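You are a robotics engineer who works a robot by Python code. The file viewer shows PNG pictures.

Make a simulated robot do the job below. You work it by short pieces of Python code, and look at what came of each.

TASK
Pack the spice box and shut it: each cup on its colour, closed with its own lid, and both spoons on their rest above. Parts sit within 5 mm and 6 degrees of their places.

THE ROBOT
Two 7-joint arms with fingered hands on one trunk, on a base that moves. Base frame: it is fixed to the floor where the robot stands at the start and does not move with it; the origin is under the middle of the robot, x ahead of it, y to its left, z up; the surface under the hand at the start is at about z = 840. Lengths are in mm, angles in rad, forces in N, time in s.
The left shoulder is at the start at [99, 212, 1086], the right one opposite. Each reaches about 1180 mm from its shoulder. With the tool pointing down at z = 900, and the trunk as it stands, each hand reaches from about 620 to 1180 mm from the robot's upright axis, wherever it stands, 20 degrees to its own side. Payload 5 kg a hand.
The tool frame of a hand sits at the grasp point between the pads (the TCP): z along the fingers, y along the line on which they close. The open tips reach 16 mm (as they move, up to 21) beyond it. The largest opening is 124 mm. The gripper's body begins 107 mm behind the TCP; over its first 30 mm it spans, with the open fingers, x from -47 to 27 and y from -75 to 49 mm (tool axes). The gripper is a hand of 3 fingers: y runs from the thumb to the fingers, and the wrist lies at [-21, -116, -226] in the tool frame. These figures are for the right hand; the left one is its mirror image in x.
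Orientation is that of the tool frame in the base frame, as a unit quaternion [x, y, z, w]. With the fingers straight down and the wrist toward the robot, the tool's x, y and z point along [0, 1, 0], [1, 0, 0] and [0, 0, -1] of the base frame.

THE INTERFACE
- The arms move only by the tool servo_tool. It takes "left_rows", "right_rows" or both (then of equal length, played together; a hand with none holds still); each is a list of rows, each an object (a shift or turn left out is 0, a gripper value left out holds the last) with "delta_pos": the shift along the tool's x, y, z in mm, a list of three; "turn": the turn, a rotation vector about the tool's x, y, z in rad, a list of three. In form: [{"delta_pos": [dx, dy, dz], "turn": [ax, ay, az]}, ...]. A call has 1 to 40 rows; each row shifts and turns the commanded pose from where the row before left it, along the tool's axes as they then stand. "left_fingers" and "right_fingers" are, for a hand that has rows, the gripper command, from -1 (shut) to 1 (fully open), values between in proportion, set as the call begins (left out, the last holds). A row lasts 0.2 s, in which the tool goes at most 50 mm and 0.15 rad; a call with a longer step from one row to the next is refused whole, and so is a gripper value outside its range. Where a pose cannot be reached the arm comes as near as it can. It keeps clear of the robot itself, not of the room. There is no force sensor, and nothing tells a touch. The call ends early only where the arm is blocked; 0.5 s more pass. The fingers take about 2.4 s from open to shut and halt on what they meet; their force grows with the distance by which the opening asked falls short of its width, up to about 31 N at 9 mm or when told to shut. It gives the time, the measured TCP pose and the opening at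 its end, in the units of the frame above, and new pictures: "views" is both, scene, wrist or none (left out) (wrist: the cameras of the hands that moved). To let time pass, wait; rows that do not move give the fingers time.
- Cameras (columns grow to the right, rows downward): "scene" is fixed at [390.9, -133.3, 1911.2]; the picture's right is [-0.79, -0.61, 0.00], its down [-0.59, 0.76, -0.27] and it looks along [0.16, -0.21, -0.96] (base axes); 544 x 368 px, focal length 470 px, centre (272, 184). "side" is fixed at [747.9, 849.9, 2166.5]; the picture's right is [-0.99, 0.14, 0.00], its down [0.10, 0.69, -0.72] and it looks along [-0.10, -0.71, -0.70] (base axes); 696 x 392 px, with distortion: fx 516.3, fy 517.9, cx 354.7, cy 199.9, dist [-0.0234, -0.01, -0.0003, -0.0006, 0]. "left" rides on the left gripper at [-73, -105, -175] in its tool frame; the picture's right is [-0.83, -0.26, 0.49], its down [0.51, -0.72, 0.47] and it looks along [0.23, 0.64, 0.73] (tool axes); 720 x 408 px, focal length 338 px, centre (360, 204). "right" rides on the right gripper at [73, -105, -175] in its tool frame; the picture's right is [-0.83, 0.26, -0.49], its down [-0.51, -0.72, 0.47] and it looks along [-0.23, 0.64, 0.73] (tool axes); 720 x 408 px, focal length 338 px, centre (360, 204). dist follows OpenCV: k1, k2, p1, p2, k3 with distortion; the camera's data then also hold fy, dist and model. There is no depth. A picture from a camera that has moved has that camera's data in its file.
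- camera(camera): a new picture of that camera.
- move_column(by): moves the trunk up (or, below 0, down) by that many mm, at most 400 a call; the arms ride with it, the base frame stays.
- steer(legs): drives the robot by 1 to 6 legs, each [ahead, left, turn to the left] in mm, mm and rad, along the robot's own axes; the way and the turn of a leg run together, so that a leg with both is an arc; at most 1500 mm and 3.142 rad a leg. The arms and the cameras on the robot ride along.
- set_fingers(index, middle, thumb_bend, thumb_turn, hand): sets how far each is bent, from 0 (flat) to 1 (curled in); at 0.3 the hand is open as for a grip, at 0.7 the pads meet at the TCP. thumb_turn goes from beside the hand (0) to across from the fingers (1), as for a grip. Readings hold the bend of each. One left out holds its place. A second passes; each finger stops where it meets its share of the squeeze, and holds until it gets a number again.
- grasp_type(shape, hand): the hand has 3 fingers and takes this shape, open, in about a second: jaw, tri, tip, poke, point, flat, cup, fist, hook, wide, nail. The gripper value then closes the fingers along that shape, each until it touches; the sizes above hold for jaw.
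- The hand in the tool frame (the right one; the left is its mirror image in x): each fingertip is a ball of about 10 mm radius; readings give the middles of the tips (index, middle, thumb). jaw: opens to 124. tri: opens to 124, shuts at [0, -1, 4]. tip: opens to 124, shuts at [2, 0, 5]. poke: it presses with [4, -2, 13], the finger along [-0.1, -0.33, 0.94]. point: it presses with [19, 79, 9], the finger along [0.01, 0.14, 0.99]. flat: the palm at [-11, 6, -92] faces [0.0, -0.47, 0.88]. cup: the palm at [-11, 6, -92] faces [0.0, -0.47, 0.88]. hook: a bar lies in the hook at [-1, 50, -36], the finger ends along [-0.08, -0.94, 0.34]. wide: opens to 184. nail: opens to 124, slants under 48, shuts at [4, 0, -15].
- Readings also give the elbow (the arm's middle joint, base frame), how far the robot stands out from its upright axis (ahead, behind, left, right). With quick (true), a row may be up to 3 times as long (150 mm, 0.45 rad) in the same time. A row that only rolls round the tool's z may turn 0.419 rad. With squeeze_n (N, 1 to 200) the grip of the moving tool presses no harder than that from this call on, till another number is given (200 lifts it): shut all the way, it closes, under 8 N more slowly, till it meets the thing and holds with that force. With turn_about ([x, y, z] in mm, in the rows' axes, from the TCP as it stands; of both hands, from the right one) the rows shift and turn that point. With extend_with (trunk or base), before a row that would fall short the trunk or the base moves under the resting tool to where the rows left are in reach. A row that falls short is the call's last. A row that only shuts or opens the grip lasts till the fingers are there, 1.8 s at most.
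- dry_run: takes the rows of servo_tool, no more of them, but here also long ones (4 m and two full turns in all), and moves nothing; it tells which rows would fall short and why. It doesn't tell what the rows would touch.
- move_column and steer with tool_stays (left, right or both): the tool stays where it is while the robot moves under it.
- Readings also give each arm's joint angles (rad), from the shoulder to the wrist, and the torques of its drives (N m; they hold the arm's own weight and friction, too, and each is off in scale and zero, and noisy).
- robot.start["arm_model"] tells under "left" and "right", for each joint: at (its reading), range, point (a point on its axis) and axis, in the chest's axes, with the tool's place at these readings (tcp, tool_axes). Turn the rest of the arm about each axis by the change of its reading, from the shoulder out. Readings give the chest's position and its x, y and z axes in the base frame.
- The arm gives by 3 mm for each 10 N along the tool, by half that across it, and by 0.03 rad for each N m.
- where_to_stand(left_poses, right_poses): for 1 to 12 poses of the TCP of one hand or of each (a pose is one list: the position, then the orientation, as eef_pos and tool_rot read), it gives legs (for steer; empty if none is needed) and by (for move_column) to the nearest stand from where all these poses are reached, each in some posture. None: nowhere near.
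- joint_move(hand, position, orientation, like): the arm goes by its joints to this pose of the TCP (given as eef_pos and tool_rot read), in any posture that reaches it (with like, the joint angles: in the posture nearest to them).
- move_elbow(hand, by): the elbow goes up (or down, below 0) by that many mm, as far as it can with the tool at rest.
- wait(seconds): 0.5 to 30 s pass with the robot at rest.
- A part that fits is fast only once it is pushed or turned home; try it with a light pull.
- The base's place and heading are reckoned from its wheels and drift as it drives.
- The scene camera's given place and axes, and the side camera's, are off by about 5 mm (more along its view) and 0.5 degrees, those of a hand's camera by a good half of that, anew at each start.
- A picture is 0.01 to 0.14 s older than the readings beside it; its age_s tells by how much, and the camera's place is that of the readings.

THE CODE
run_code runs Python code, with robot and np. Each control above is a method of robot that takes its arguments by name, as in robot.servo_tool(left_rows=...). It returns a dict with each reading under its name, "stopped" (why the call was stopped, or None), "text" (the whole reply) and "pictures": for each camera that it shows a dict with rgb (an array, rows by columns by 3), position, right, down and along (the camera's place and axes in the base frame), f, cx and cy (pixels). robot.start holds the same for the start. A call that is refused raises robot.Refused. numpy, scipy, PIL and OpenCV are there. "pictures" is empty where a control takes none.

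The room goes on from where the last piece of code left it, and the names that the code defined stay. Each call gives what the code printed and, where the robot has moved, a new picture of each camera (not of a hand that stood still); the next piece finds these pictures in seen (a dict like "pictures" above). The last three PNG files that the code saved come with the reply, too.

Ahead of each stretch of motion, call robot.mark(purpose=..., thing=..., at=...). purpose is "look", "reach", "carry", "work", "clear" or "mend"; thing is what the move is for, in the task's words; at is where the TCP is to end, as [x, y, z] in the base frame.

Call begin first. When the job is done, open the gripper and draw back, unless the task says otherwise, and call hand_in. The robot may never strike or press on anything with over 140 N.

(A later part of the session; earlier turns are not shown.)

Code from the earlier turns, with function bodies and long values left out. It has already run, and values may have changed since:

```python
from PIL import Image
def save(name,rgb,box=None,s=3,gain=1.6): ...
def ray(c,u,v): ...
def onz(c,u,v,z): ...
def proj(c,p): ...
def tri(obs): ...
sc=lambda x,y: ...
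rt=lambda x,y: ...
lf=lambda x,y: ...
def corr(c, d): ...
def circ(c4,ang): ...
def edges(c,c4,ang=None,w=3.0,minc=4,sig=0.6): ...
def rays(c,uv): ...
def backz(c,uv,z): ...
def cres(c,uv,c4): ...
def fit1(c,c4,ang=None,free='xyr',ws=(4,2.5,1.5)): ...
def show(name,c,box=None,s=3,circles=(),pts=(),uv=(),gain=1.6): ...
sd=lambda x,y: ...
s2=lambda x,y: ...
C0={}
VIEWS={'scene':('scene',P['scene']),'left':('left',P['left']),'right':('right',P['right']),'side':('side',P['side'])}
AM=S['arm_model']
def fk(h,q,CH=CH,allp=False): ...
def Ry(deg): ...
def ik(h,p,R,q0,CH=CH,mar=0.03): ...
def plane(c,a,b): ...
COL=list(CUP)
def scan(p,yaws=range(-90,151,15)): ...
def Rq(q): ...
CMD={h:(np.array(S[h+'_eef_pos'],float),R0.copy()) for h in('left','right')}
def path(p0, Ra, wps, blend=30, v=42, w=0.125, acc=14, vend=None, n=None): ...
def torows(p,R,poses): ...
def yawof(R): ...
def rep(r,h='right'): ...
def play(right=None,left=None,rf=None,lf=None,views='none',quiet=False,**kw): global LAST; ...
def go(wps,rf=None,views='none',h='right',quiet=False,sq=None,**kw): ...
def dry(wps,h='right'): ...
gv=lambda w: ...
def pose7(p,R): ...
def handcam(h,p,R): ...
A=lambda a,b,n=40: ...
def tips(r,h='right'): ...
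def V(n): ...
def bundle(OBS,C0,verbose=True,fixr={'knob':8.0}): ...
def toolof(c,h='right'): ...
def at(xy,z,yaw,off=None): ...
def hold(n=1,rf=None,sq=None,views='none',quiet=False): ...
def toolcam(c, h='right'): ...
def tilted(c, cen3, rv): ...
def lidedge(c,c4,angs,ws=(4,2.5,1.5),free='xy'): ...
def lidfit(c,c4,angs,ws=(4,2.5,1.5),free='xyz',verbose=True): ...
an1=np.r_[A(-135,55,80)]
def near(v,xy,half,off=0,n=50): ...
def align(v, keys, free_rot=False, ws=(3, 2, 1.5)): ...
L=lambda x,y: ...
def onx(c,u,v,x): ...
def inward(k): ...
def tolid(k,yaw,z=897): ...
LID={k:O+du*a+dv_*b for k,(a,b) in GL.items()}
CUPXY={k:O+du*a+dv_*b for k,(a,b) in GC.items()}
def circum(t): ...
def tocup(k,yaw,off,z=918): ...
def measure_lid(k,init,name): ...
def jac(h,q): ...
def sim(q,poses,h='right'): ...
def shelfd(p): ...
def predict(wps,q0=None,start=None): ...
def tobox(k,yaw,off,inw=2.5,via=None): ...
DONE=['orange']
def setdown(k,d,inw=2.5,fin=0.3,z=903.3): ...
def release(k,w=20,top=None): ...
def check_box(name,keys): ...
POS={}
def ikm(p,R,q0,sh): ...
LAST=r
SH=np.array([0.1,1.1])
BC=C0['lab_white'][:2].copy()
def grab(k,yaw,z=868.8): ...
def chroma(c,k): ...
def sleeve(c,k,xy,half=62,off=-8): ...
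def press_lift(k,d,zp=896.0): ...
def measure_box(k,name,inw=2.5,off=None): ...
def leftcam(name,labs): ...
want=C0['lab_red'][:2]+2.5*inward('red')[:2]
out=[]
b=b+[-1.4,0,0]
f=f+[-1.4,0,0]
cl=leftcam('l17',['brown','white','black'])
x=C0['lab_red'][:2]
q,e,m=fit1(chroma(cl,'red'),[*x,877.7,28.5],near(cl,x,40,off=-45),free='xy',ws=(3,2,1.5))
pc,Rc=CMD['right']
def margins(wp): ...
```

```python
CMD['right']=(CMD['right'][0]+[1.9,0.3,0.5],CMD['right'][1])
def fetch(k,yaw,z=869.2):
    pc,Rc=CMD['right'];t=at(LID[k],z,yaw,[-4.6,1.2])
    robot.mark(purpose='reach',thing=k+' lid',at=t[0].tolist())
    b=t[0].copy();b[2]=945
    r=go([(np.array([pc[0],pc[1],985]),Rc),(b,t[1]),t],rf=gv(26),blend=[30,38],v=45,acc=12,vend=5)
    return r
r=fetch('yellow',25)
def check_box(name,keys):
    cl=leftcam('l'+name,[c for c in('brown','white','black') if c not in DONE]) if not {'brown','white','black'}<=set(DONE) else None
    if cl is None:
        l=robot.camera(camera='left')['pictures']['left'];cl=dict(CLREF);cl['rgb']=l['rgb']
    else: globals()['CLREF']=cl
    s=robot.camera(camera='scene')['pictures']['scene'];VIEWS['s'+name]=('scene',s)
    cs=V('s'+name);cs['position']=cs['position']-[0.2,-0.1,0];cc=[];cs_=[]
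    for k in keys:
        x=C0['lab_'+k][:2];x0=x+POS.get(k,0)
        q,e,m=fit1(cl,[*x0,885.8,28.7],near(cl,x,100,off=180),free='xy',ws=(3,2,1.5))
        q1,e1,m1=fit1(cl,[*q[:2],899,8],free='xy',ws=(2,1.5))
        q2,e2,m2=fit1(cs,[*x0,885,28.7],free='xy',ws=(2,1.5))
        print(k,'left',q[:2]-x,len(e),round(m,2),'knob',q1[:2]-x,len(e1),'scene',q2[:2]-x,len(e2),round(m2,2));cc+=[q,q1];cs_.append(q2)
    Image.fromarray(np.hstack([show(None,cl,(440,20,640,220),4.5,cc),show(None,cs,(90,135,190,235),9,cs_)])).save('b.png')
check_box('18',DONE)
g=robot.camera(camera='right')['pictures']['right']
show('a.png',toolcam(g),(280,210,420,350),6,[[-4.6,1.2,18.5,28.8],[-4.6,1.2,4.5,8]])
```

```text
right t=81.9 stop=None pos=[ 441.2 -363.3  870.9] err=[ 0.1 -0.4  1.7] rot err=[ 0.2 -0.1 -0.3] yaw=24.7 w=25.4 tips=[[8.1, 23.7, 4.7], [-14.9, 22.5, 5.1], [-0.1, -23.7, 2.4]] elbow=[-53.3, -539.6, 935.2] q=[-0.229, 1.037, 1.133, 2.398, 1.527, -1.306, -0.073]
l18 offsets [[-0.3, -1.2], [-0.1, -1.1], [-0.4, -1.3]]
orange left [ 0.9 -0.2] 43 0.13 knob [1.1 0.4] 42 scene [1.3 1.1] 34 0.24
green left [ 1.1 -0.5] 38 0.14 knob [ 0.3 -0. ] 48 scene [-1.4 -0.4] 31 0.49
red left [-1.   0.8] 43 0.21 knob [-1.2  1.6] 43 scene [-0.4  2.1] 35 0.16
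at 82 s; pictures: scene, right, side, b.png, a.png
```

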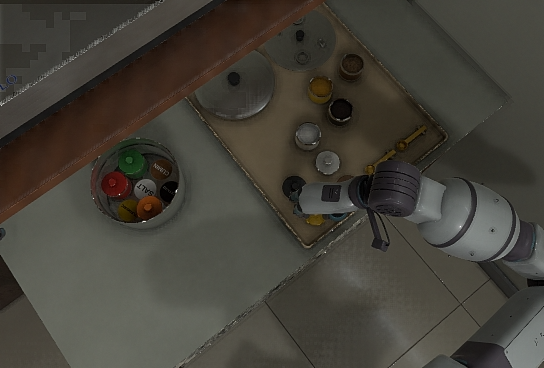

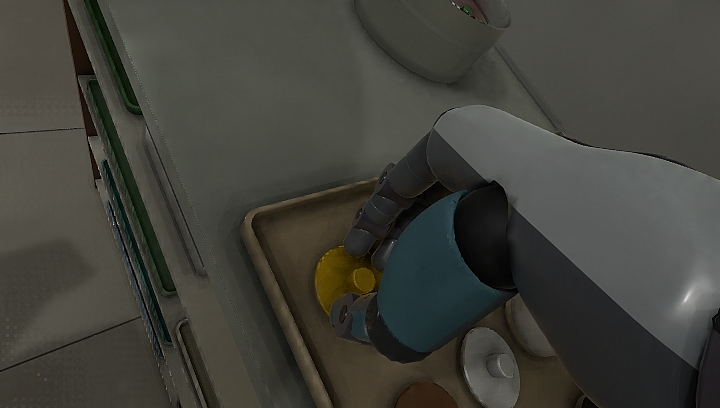

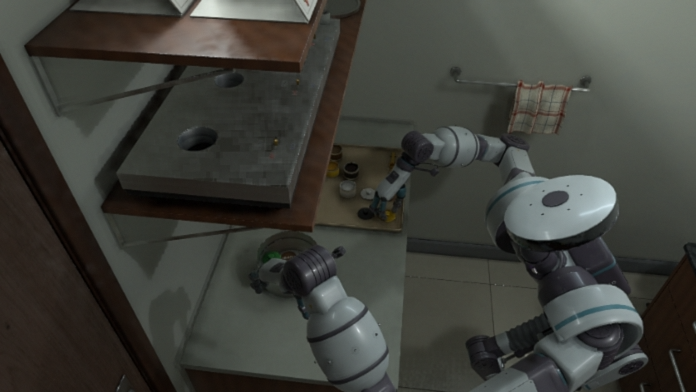

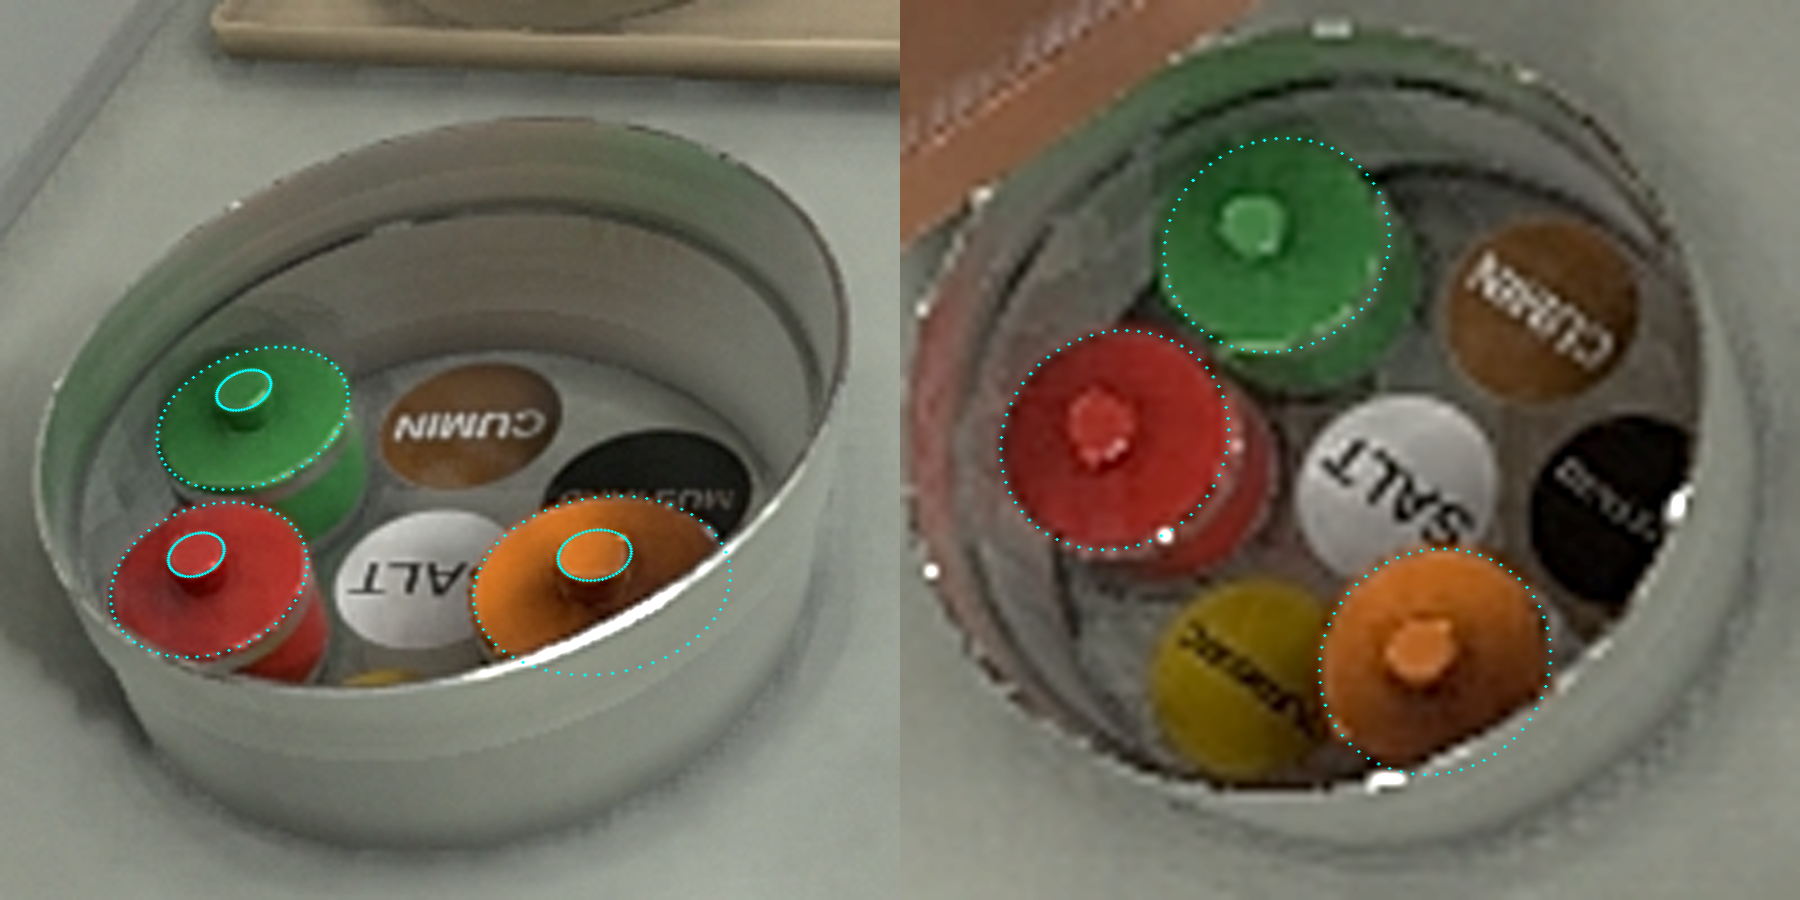

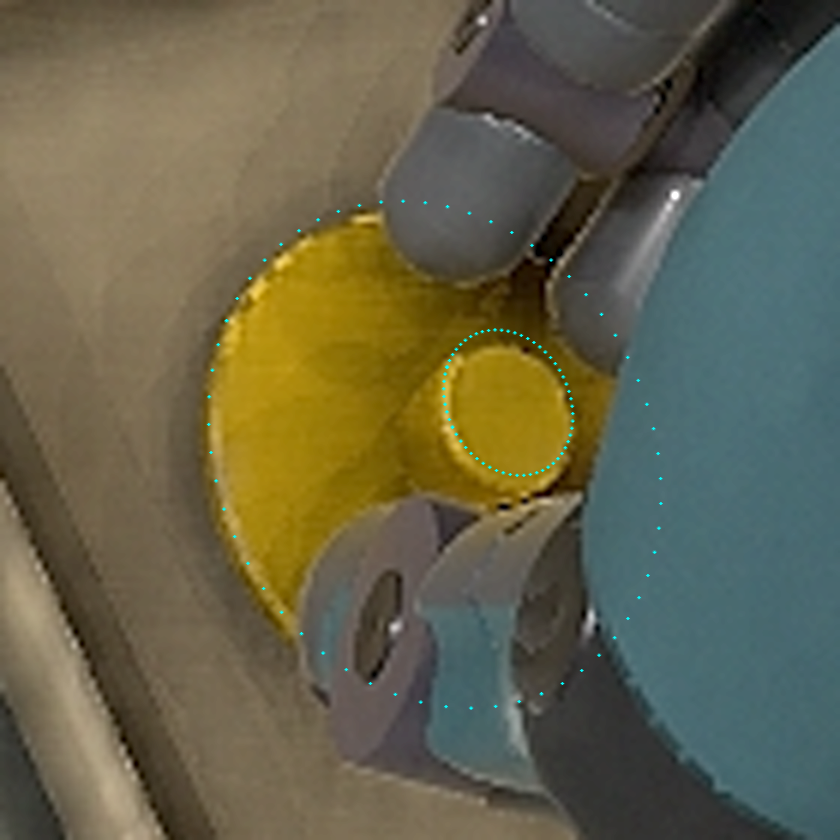

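```python
def close(dz=0.0):
    pc,Rc=CMD['right'];r=play(right=[(pc+[0,0,dz],Rc)]*(3 if dz==0 else 5),rf=-1,squeeze_n=10)
    o=circum(r['right_fingertips']);print('tips',o);return o
def measure_lid(k,init,name):
    g=robot.camera(camera='right')['pictures']['right'];VIEWS[name]=('right',g)
    c4,e=lidfit(g,[init[0],init[1]-.7,19.5,28.8],an1,ws=(4,3,2,1.5))
    p,R=toolof(g);c=V(name);lw=p+R@c4[:3]
    est=sleeve(c,k,CUPXY[k]+[-1.2,0])
    d=(est[0][:2]+est[1][:2])/2-lw[:2]
    print('tool',p-CMD['right'][0],'lid world',lw,'d',d,'tips',circum(LAST['right_fingertips']))
    show('a.png',c,(270,200,400,370),7,[[*lw,28.8]]+est,uv=e)
    return d
off=close(-0.8)
assert 15.3<off[2]<18
r=tocup('yellow',10,off+[0,-.3,0])
d=measure_lid('yellow',off,'r19')
```

```text
right t=84.0 stop=None pos=[ 441.8 -362.2  868.5] err=[0.7 0.7 0.1] rot err=[ 0.2 -0.1 -0.3] yaw=24.7 w=5.4 tips=[[8.2, 6.6, 3.8], [-15.7, 13.4, 4.7], [0.4, -14.6, 3.0]] elbow=[-53.3, -539.6, 935.2] q=[-0.229, 1.038, 1.129, 2.398, 1.524, -1.302, -0.072]
tips [-6.6  0.  16.2]
right t=87.1 stop=None pos=[ 611.4 -611.6  919. ] err=[-0.1  1.3  1. ] rot err=[ 0.1  0.1 -0.4] yaw=9.6 w=4.2 tips=[[8.2, 7.4, 4.9], [-16.6, 12.8, 5.6], [0.9, -13.5, 2.7]] elbow=[75.5, -587.1, 1035.9] q=[-0.126, 1.391, 1.009, 1.656, 1.611, -1.197, -0.244]
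level fit [-6.8 -0.7 21.1 28.8] 69 0.15 | tilt fit [-6.6 -1.  20.8] [1.1 0.4] sd [0.1 0.1 0.4 0.4 0.6]
sleeve yellow 877.7 [-2.2 -0.9] 28 0.5
sleeve yellow 851.8 [-2.3  0.4] 48 0.14
tool [-1.7  1.2  1.2] lid world [ 610.3 -618.4  898.1] d [-0.1 -1.3] tips [-6.2  0.7 15.9]
at 87 s; pictures: scene, right, side, a.png
```

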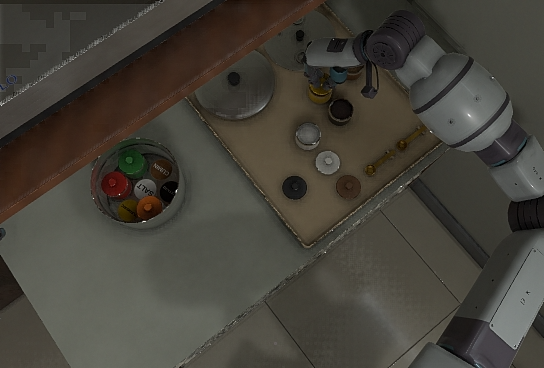

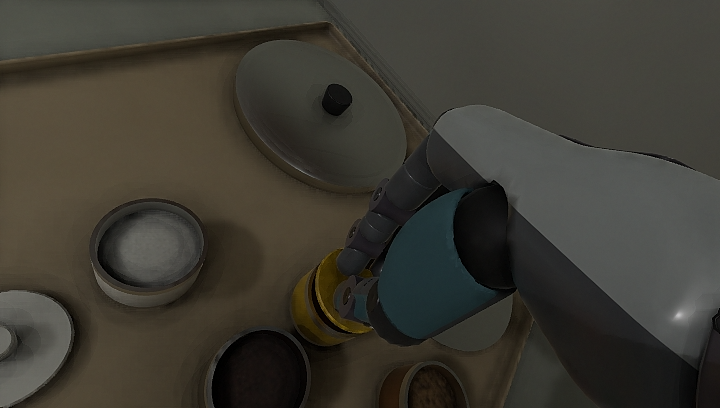

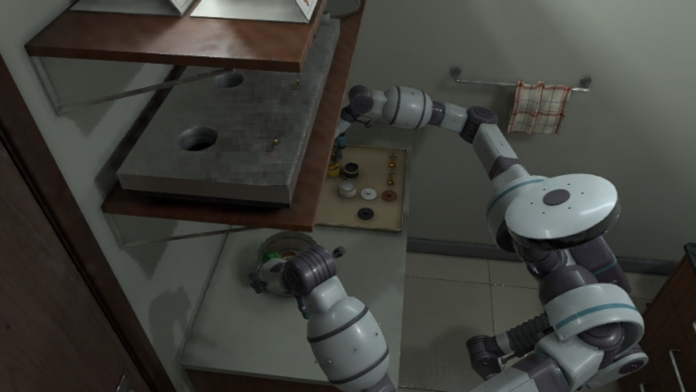

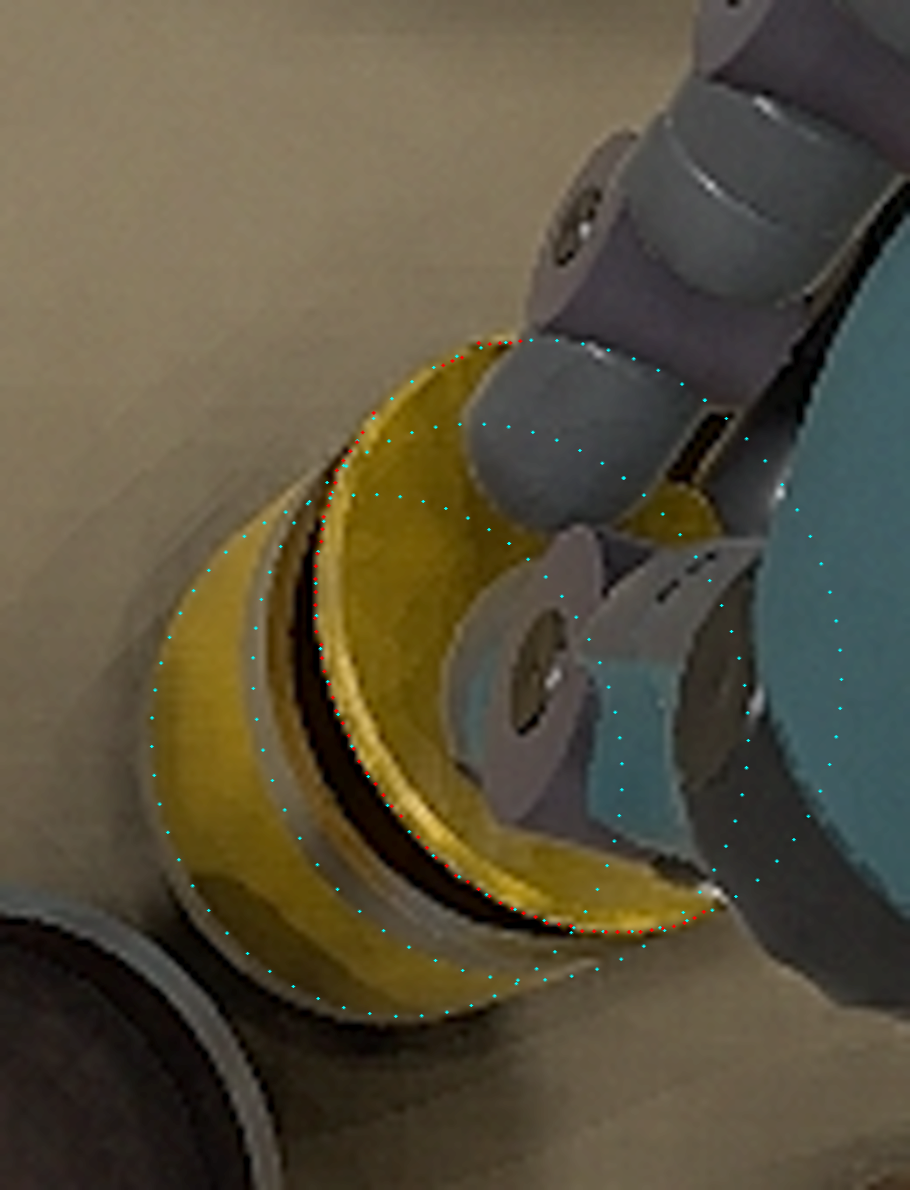

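```python
res=press_lift('yellow',[-0.1,-0.6],zp=896.3)
```

```text
right t=88.8 stop=None pos=[ 610.9 -613.5  903.3] err=[-0.5 -0.   7. ] rot err=[-0.1 -0.3 -0.2] yaw=9.8 w=3.4 tips=[[8.6, 5.8, 4.8], [-15.7, 11.6, 3.8], [1.2, -14.8, 3.8]] elbow=[72.5, -589.3, 1038.5] q=[-0.192, 1.391, 1.035, 1.655, 1.621, -1.152, -0.257]
pressed at 903.8681853889899
right t=90.0 stop=None pos=[ 610.5 -613.9  917.1] err=[-0.9 -0.4  1.1] rot err=[ 0.2 -0.1 -0.4] yaw=9.6 w=3.1 tips=[[8.2, 7.1, 4.6], [-15.6, 13.2, 4.3], [1.2, -14.8, 3.8]] elbow=[73.2, -590.1, 1037.0] q=[-0.176, 1.395, 1.051, 1.651, 1.621, -1.185, -0.251]
tips [-6.4 -0.3 16.4]
26 [-5.1  0.2 26.  28.5] 26 0.62
52 [-7.4 -2.2 52.  28.5] 48 0.13
at 90 s; pictures: scene, right, side, a.png
```

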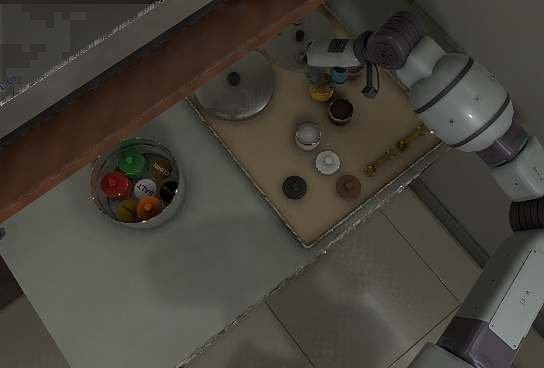

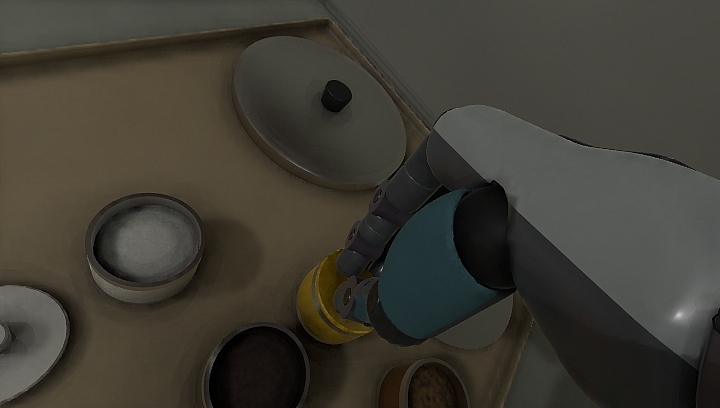

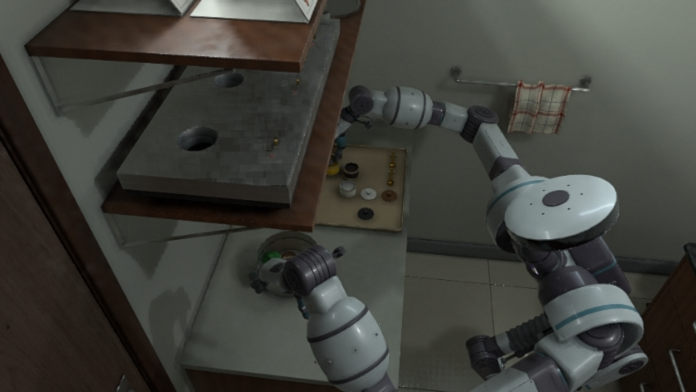

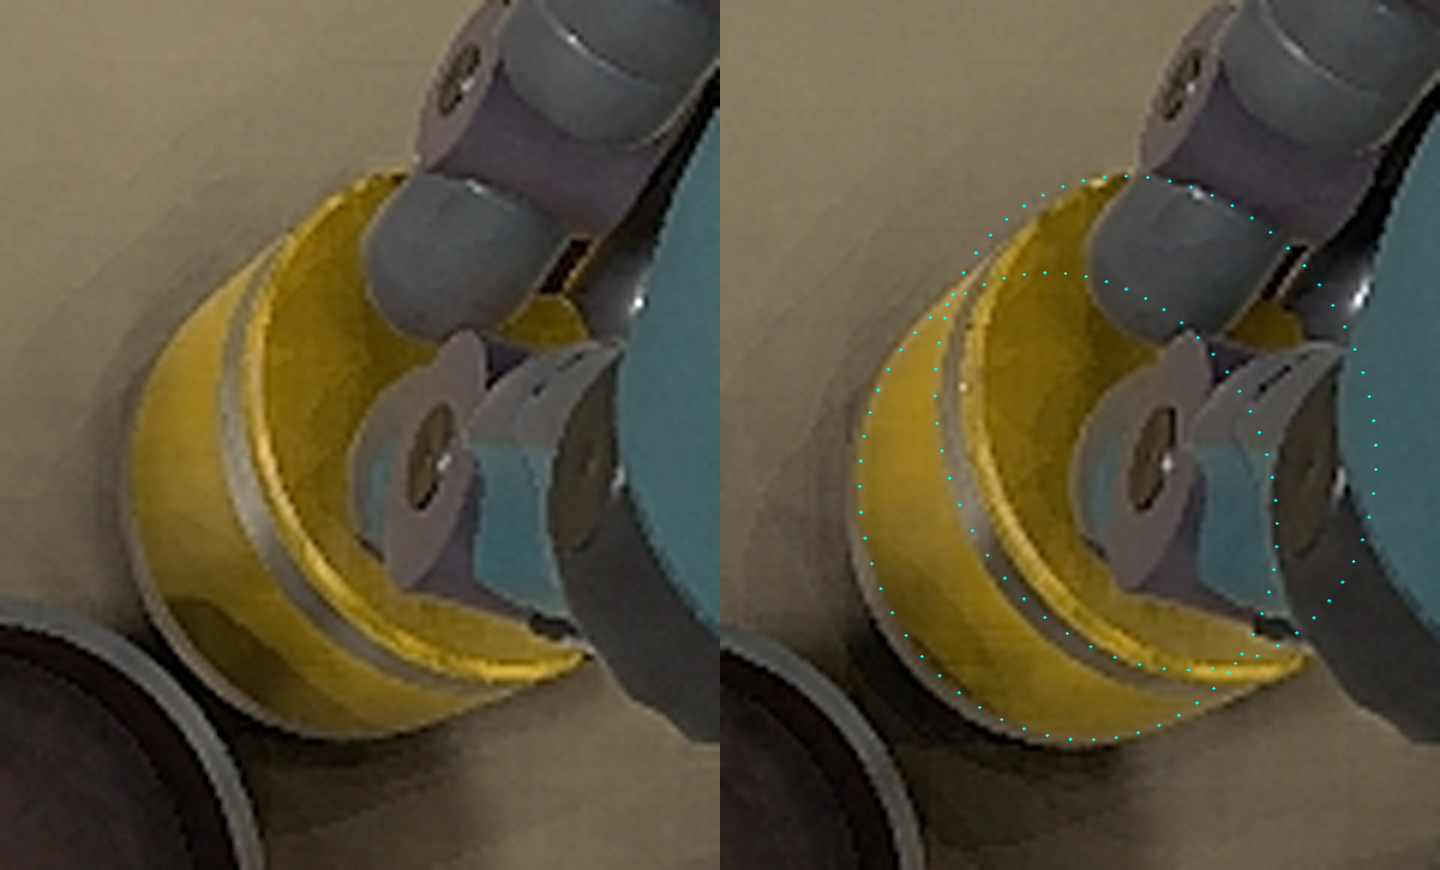

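```python
cr10=V('r10');cr10['position']=cr10['position']+[0.65+SH[0],-0.1+SH[1],0]
cr11=V('r11');cr11['position']=cr11['position']+[0.4+SH[0],1.1+SH[1],0]
cands=[[*BC,899,92],[*BC,926,97],[*BC,845,91]]
show('a.png',cr11,(95,70,420,400),4,cands)
cl=CLREF
show('b.png',cl,(440,30,640,220),6,cands)
```

```text
at 90 s; pictures: a.png, b.png
```

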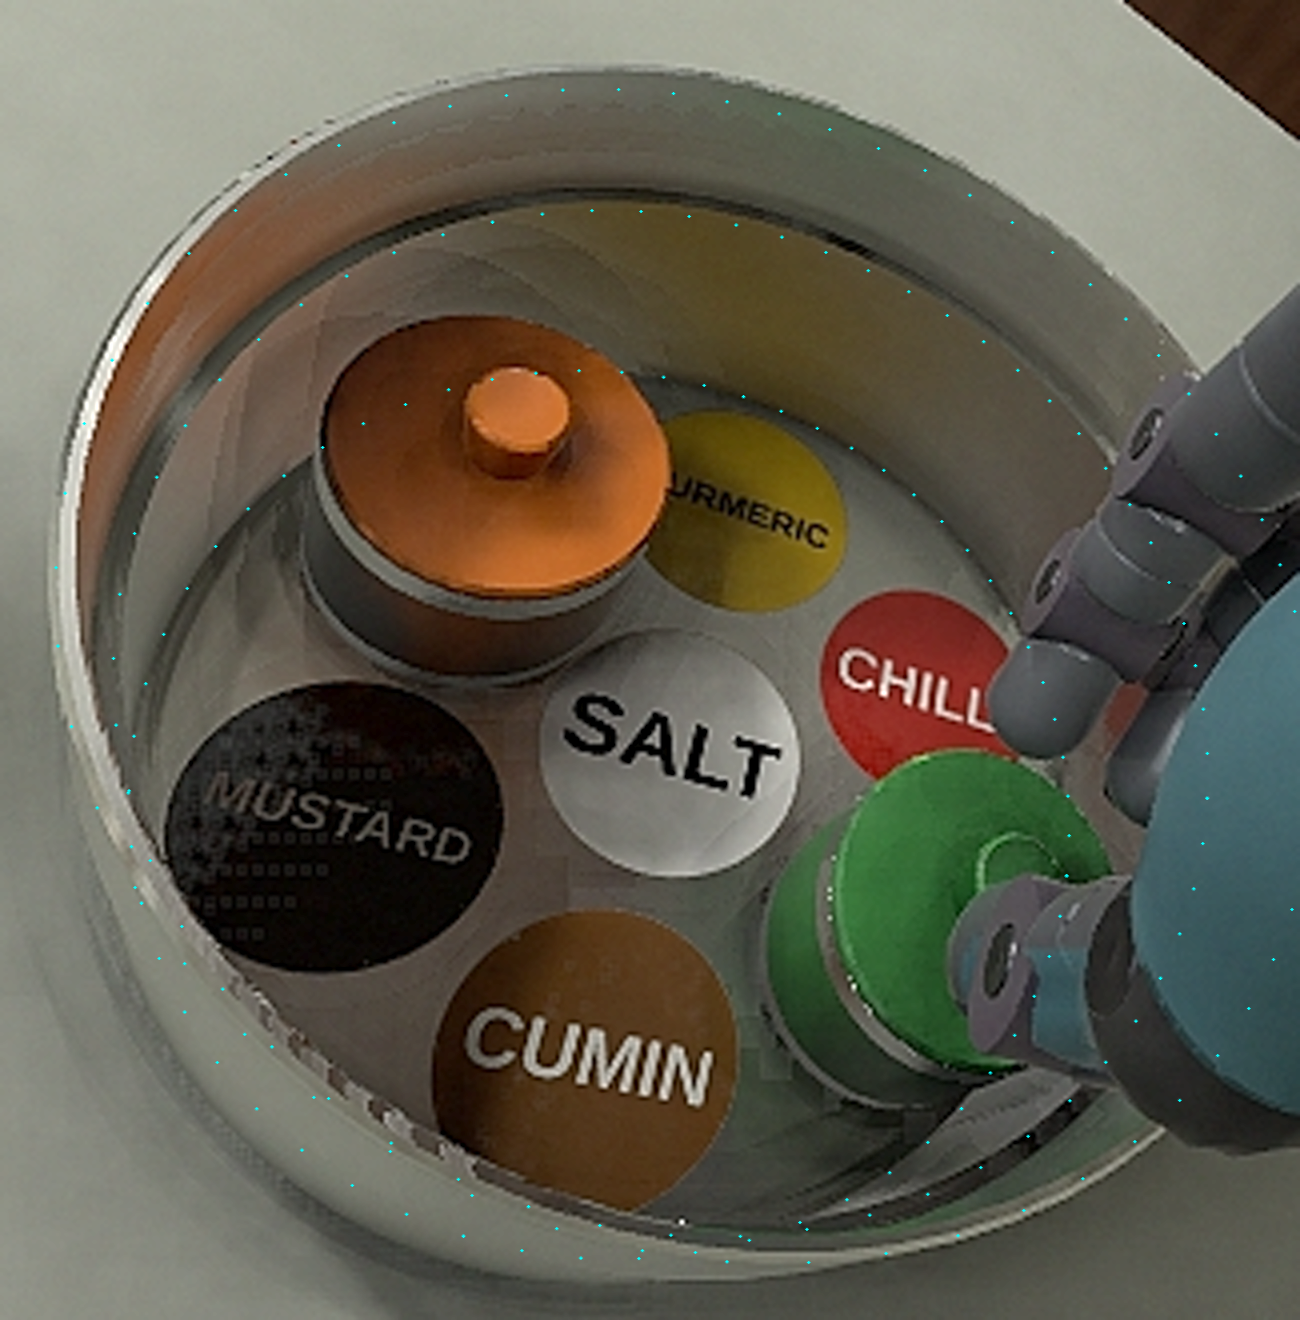

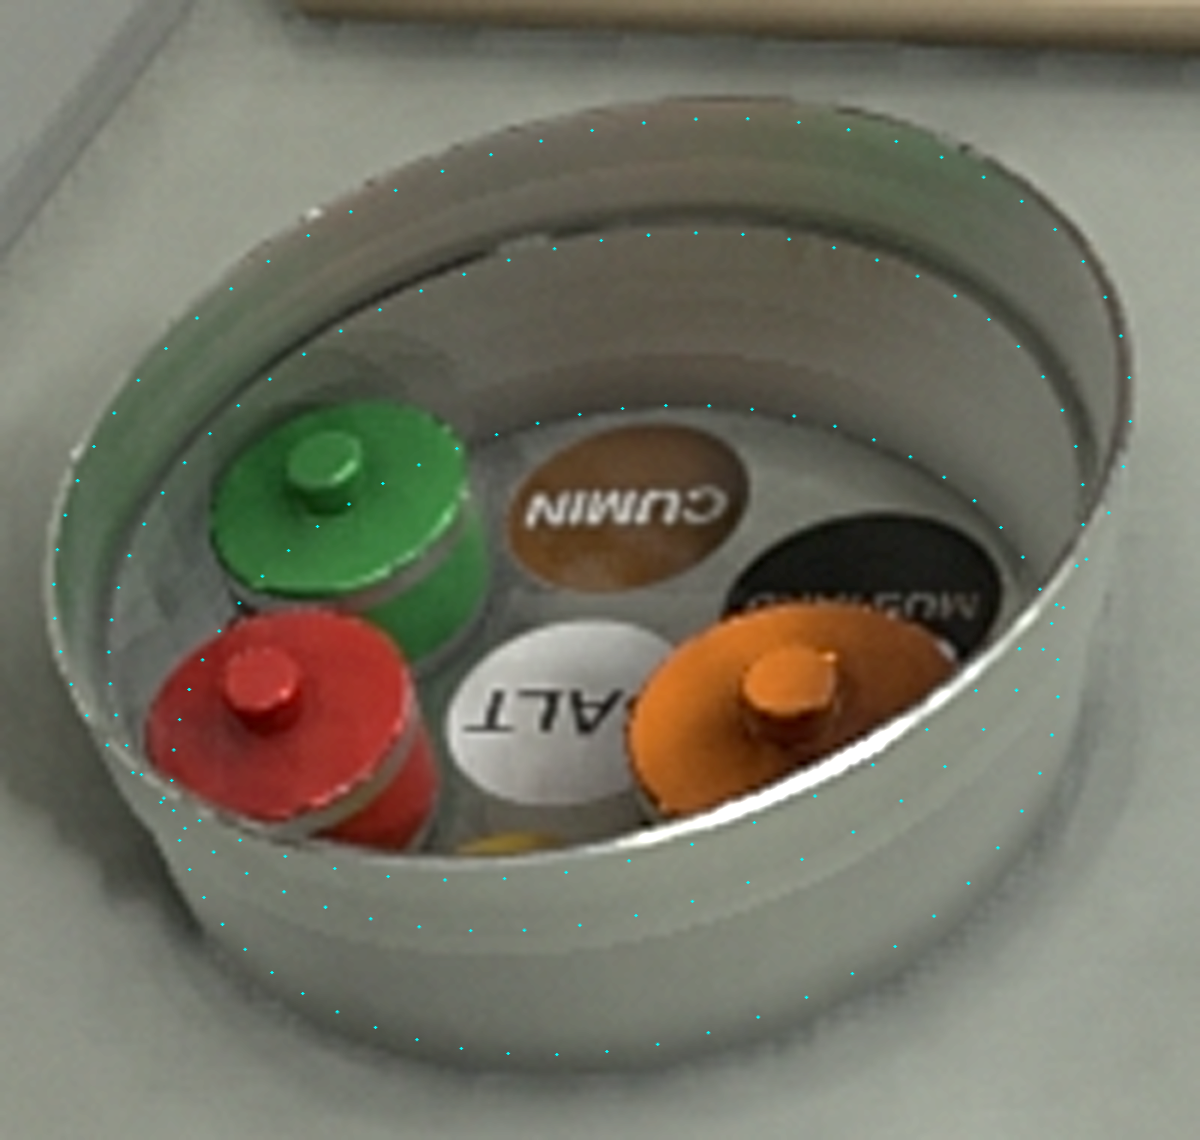

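```python
def measure_box(k,name,inw,off=None):
    g=robot.camera(camera='right')['pictures']['right'];VIEWS['r'+name]=('right',g)
    l=robot.camera(camera='left')['pictures']['left']
    labs=['lab_'+c for c in COL if c not in DONE]
    want=C0['lab_'+k][:2]+inw*inward(k)[:2]
    cl=dict(CLREF);cl['rgb']=l['rgb']
    for kk in DONE[:3]:
        x=C0['lab_'+kk][:2];q,e,m=fit1(cl,[*x,899,8],free='xy',ws=(2,1.5));print('knob',kk,q[:2]-x,len(e),end='; ')
    print()
    p,R=toolof(g);z0=CMD['right'][0][2]+0.3
    out=[]
    for z in(26,52):
        q,e,m=fit1(chroma(cl,k),[*want,z0-z,28.5],near(cl,want,62),free='xy',ws=(3,2,1.5));print('left cam: cup-want',z,q[:2]-want,len(e),round(m,2));out.append(q)
    a=show(None,cl,(440,0,680,220),3.5,out+[C0[x] for x in labs])
    tc=toolcam(g);o=circum(LAST['right_fingertips']);res=[]
    for z in(26,52):
        q,e,m=fit1(chroma(tc,k),[o[0]-.8,o[1]-1.3,z,28.5],near(tc,o,60,off=8),free='xy',ws=(2.5,2,1.5));print('in hand',z,q[:2],len(e),round(m,2));res.append(q)
    off=(res[0][:2]+res[1][:2])/2 if off is None else off
    cr,dr=align('r'+name,labs);cw=(p+R@[off[0],off[1],0])[:2]-dr
    print('right cam: cup-want',cw-want,'tool-cmd',p-CMD['right'][0],'tips',o)
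    uv=proj(cr,[*BC,890]);x0=int(np.clip(uv[0]-140,0,440))
    b=show(None,cr,(x0,188,x0+280,408),3.5,[C0[x] for x in labs]+[[*cw,p[2]-z,28.5] for z in(26,52)]+[[*BC,930,97.5]])
    Image.fromarray(np.hstack([a,b])).save('a.png')
r=tobox('yellow',-8,np.array([-6.8,-0.3]),inw=0.8)
measure_box('yellow','20',0.8)
```

```text
right t=94.4 stop=None pos=[ 796.9 -105.9  999.7] err=[ 2.2  0.3 -0.3] rot err=[ 0.   0.  -0.3] yaw=-8.3 w=2.8 tips=[[8.2, 7.1, 4.6], [-16.1, 13.2, 4.9], [0.8, -14.7, 2.5]] elbow=[393.1, -445.6, 1268.5] q=[-0.339, 2.304, 1.098, 1.892, 1.328, -1.183, 1.244]
knob orange [1.3 0.8] 44; knob green [ 1.6 -0.1] 24; knob red [-0.4  2.7] 34; 
left cam: cup-want 26 [3.2 2.4] 48 0.18
left cam: cup-want 52 [2.4 0.2] 47 0.15
in hand 26 [-7.  -1.7] 48 0.15
in hand 52 [-8.8 -3. ] 47 0.34
r20 offsets [[-4.4, 0.1], [-4.3, 0.6]]
right cam: cup-want [ 2.3 -0.6] tool-cmd [0.1 0.6 0.1] tips [-6.5 -0.1 16.4]
at 95 s; pictures: scene, right, side, a.png
```

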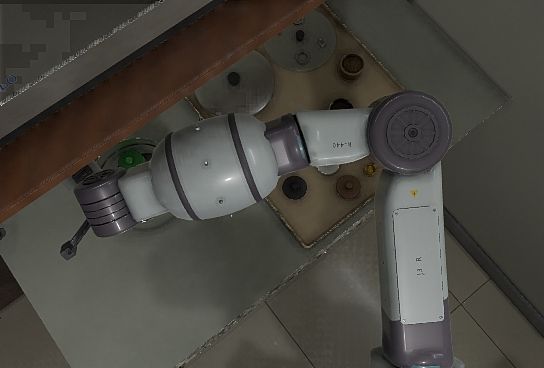

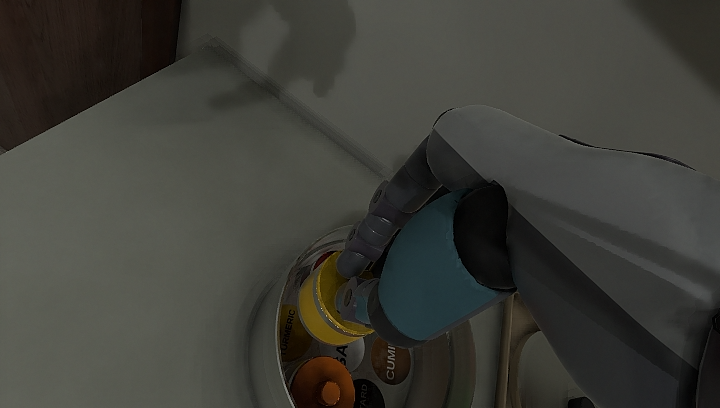

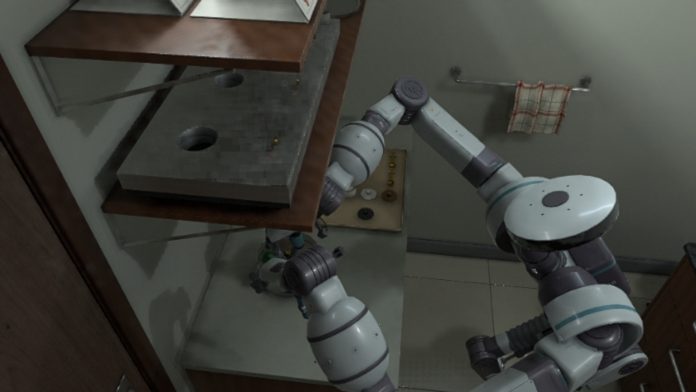

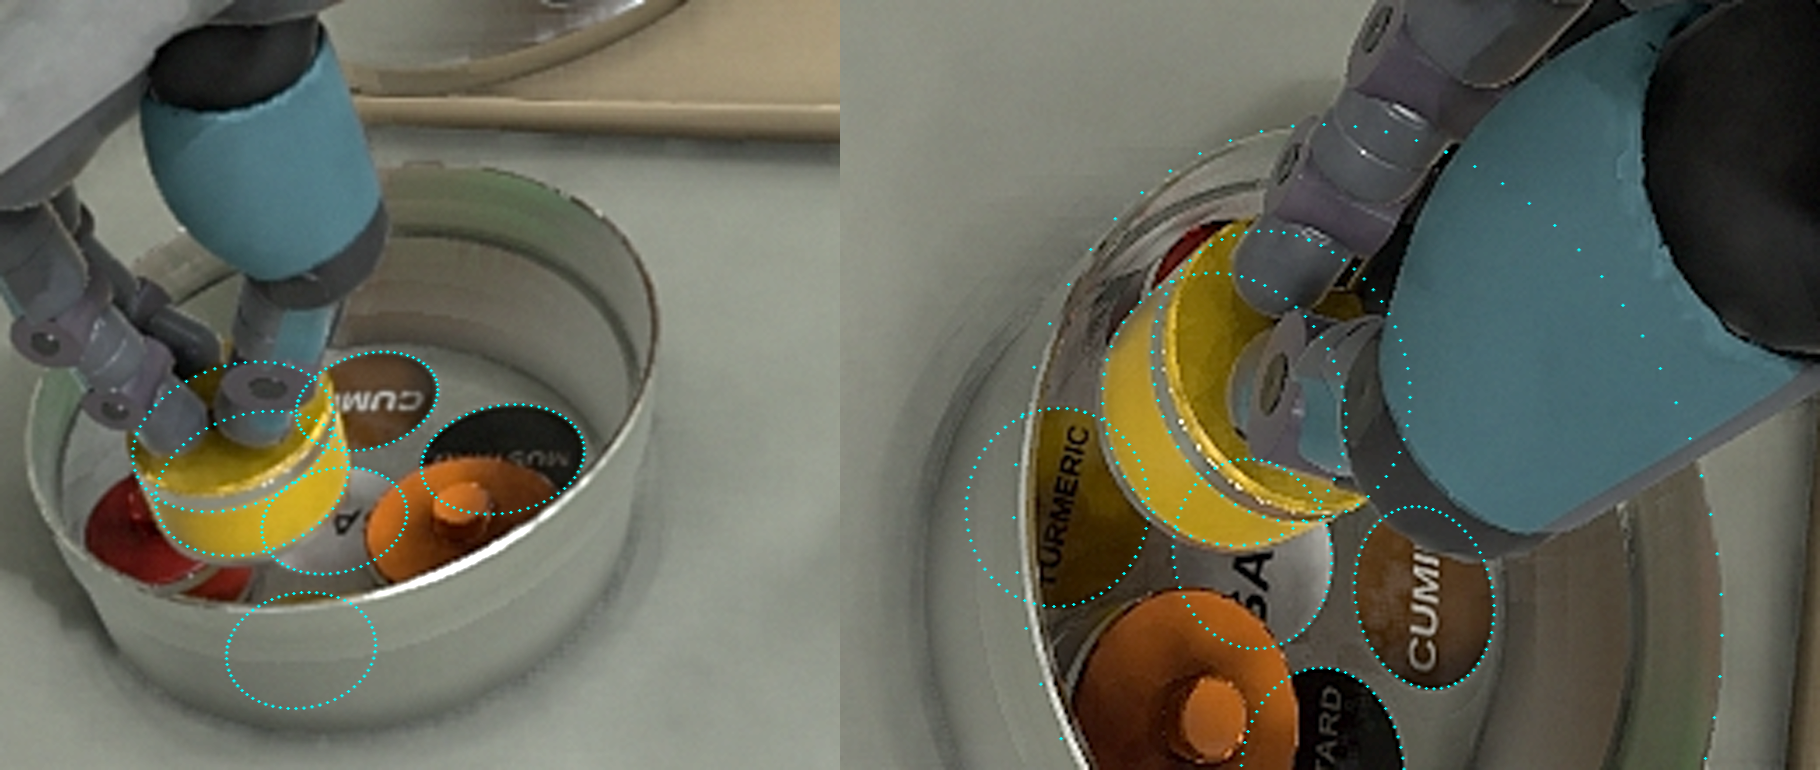

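```python
def enter(k,d,z=937):
    pc,Rc=CMD['right'];b=np.array([pc[0]+d[0],pc[1]+d[1],0])
    robot.mark(purpose='carry',thing=k+' cup',at=[b[0],b[1],903])
    r=go([(b+[0,0,985],Rc),(b+[0,0,z],Rc)],v=17,acc=8,blend=6,vend=3)
    return b
b=enter('yellow',[-2.5,-0.3])
l=robot.camera(camera='left')['pictures']['left'];cl=dict(CLREF);cl['rgb']=l['rgb']
want=C0['lab_yellow'][:2]
q,e,m=fit1(chroma(cl,'yellow'),[*want,937.3-26,28.5],near(cl,want,62),free='xy',ws=(3,2,1.5));print(q[:2]-want,len(e),m)
q2,e,m=fit1(chroma(cl,'yellow'),[*want,937.3-18,28.7],near(cl,want,100),free='xy',ws=(2,1.5));print(q2[:2]-want,len(e),m)
show('a.png',cl,(440,60,640,220),6,[[*want,937.3-18,28.7]])
```

```text
right t=96.4 stop=None pos=[ 792.8 -107.3  936.4] err=[ 0.6 -0.8 -0.6] rot err=[ 0.   0.  -0.3] yaw=-8.3 w=3.8 tips=[[8.1, 6.3, 4.3], [-15.8, 11.7, 4.3], [0.9, -14.6, 3.1]] elbow=[400.8, -450.9, 1243.2] q=[-0.422, 2.292, 1.065, 1.936, 1.215, -1.133, 1.326]
[ 0.9 -3.6] 19 0.3423820058279018
[ 0.7 -2.1] 30 0.4429151686924408
at 96 s; pictures: scene, right, side, a.png
```

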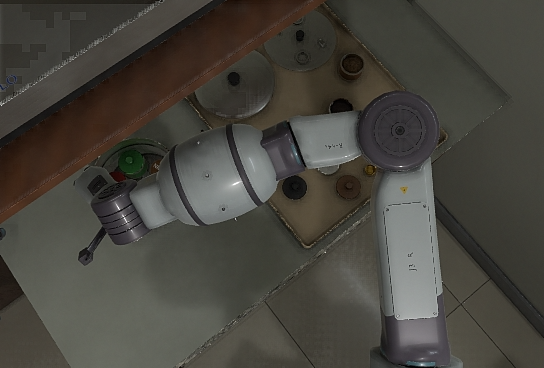

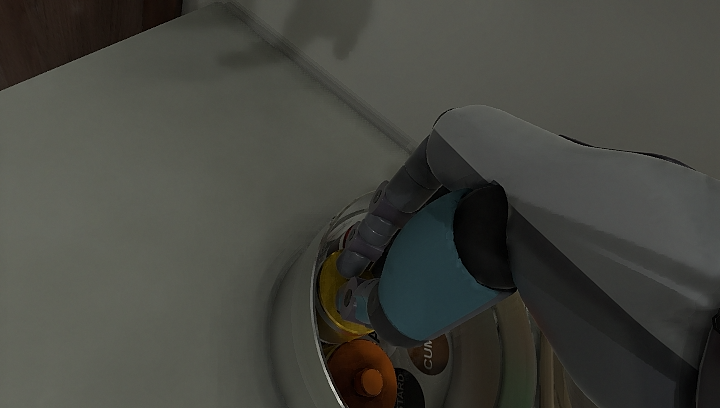

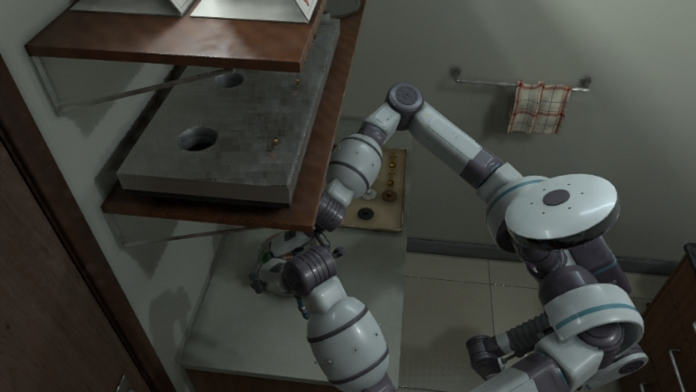

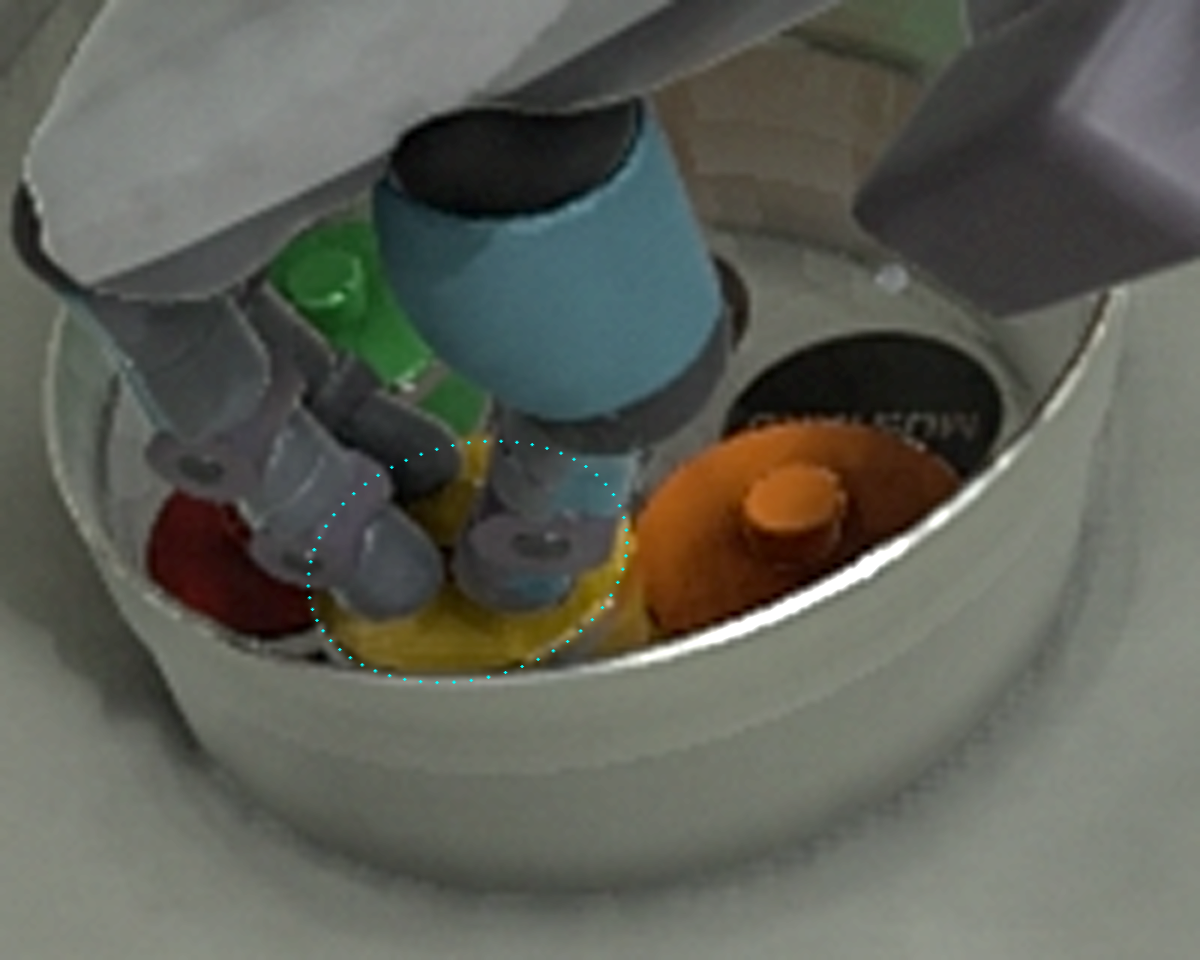

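```python
def land(k,b,d,z=903.3):
    Rc=CMD['right'][1];f=b+[d[0],d[1],0]
    return go([(f+[0,0,922],Rc),(f+[0,0,z],Rc)],v=12,acc=8,blend=5,vend=2.2)
r=land('yellow',b,[0.2,1.5])
l=robot.camera(camera='left')['pictures']['left'];cl=dict(CLREF);cl['rgb']=l['rgb']
show('a.png',cl,(440,60,640,220),6,[[*want,885.5,28.7],[*BC,930,97.5]])
```

```text
right t=97.9 stop=None pos=[ 794.  -106.2  903.4] err=[ 1.6 -1.2  0.1] rot err=[ 0.1 -0.1 -0.2] yaw=-8.2 w=3.9 tips=[[8.1, 6.3, 4.3], [-15.8, 11.7, 4.3], [0.9, -14.6, 3.1]] elbow=[407.6, -448.4, 1232.3] q=[-0.457, 2.297, 1.037, 1.944, 1.161, -1.101, 1.37]
at 98 s; pictures: scene, right, side, a.png
```

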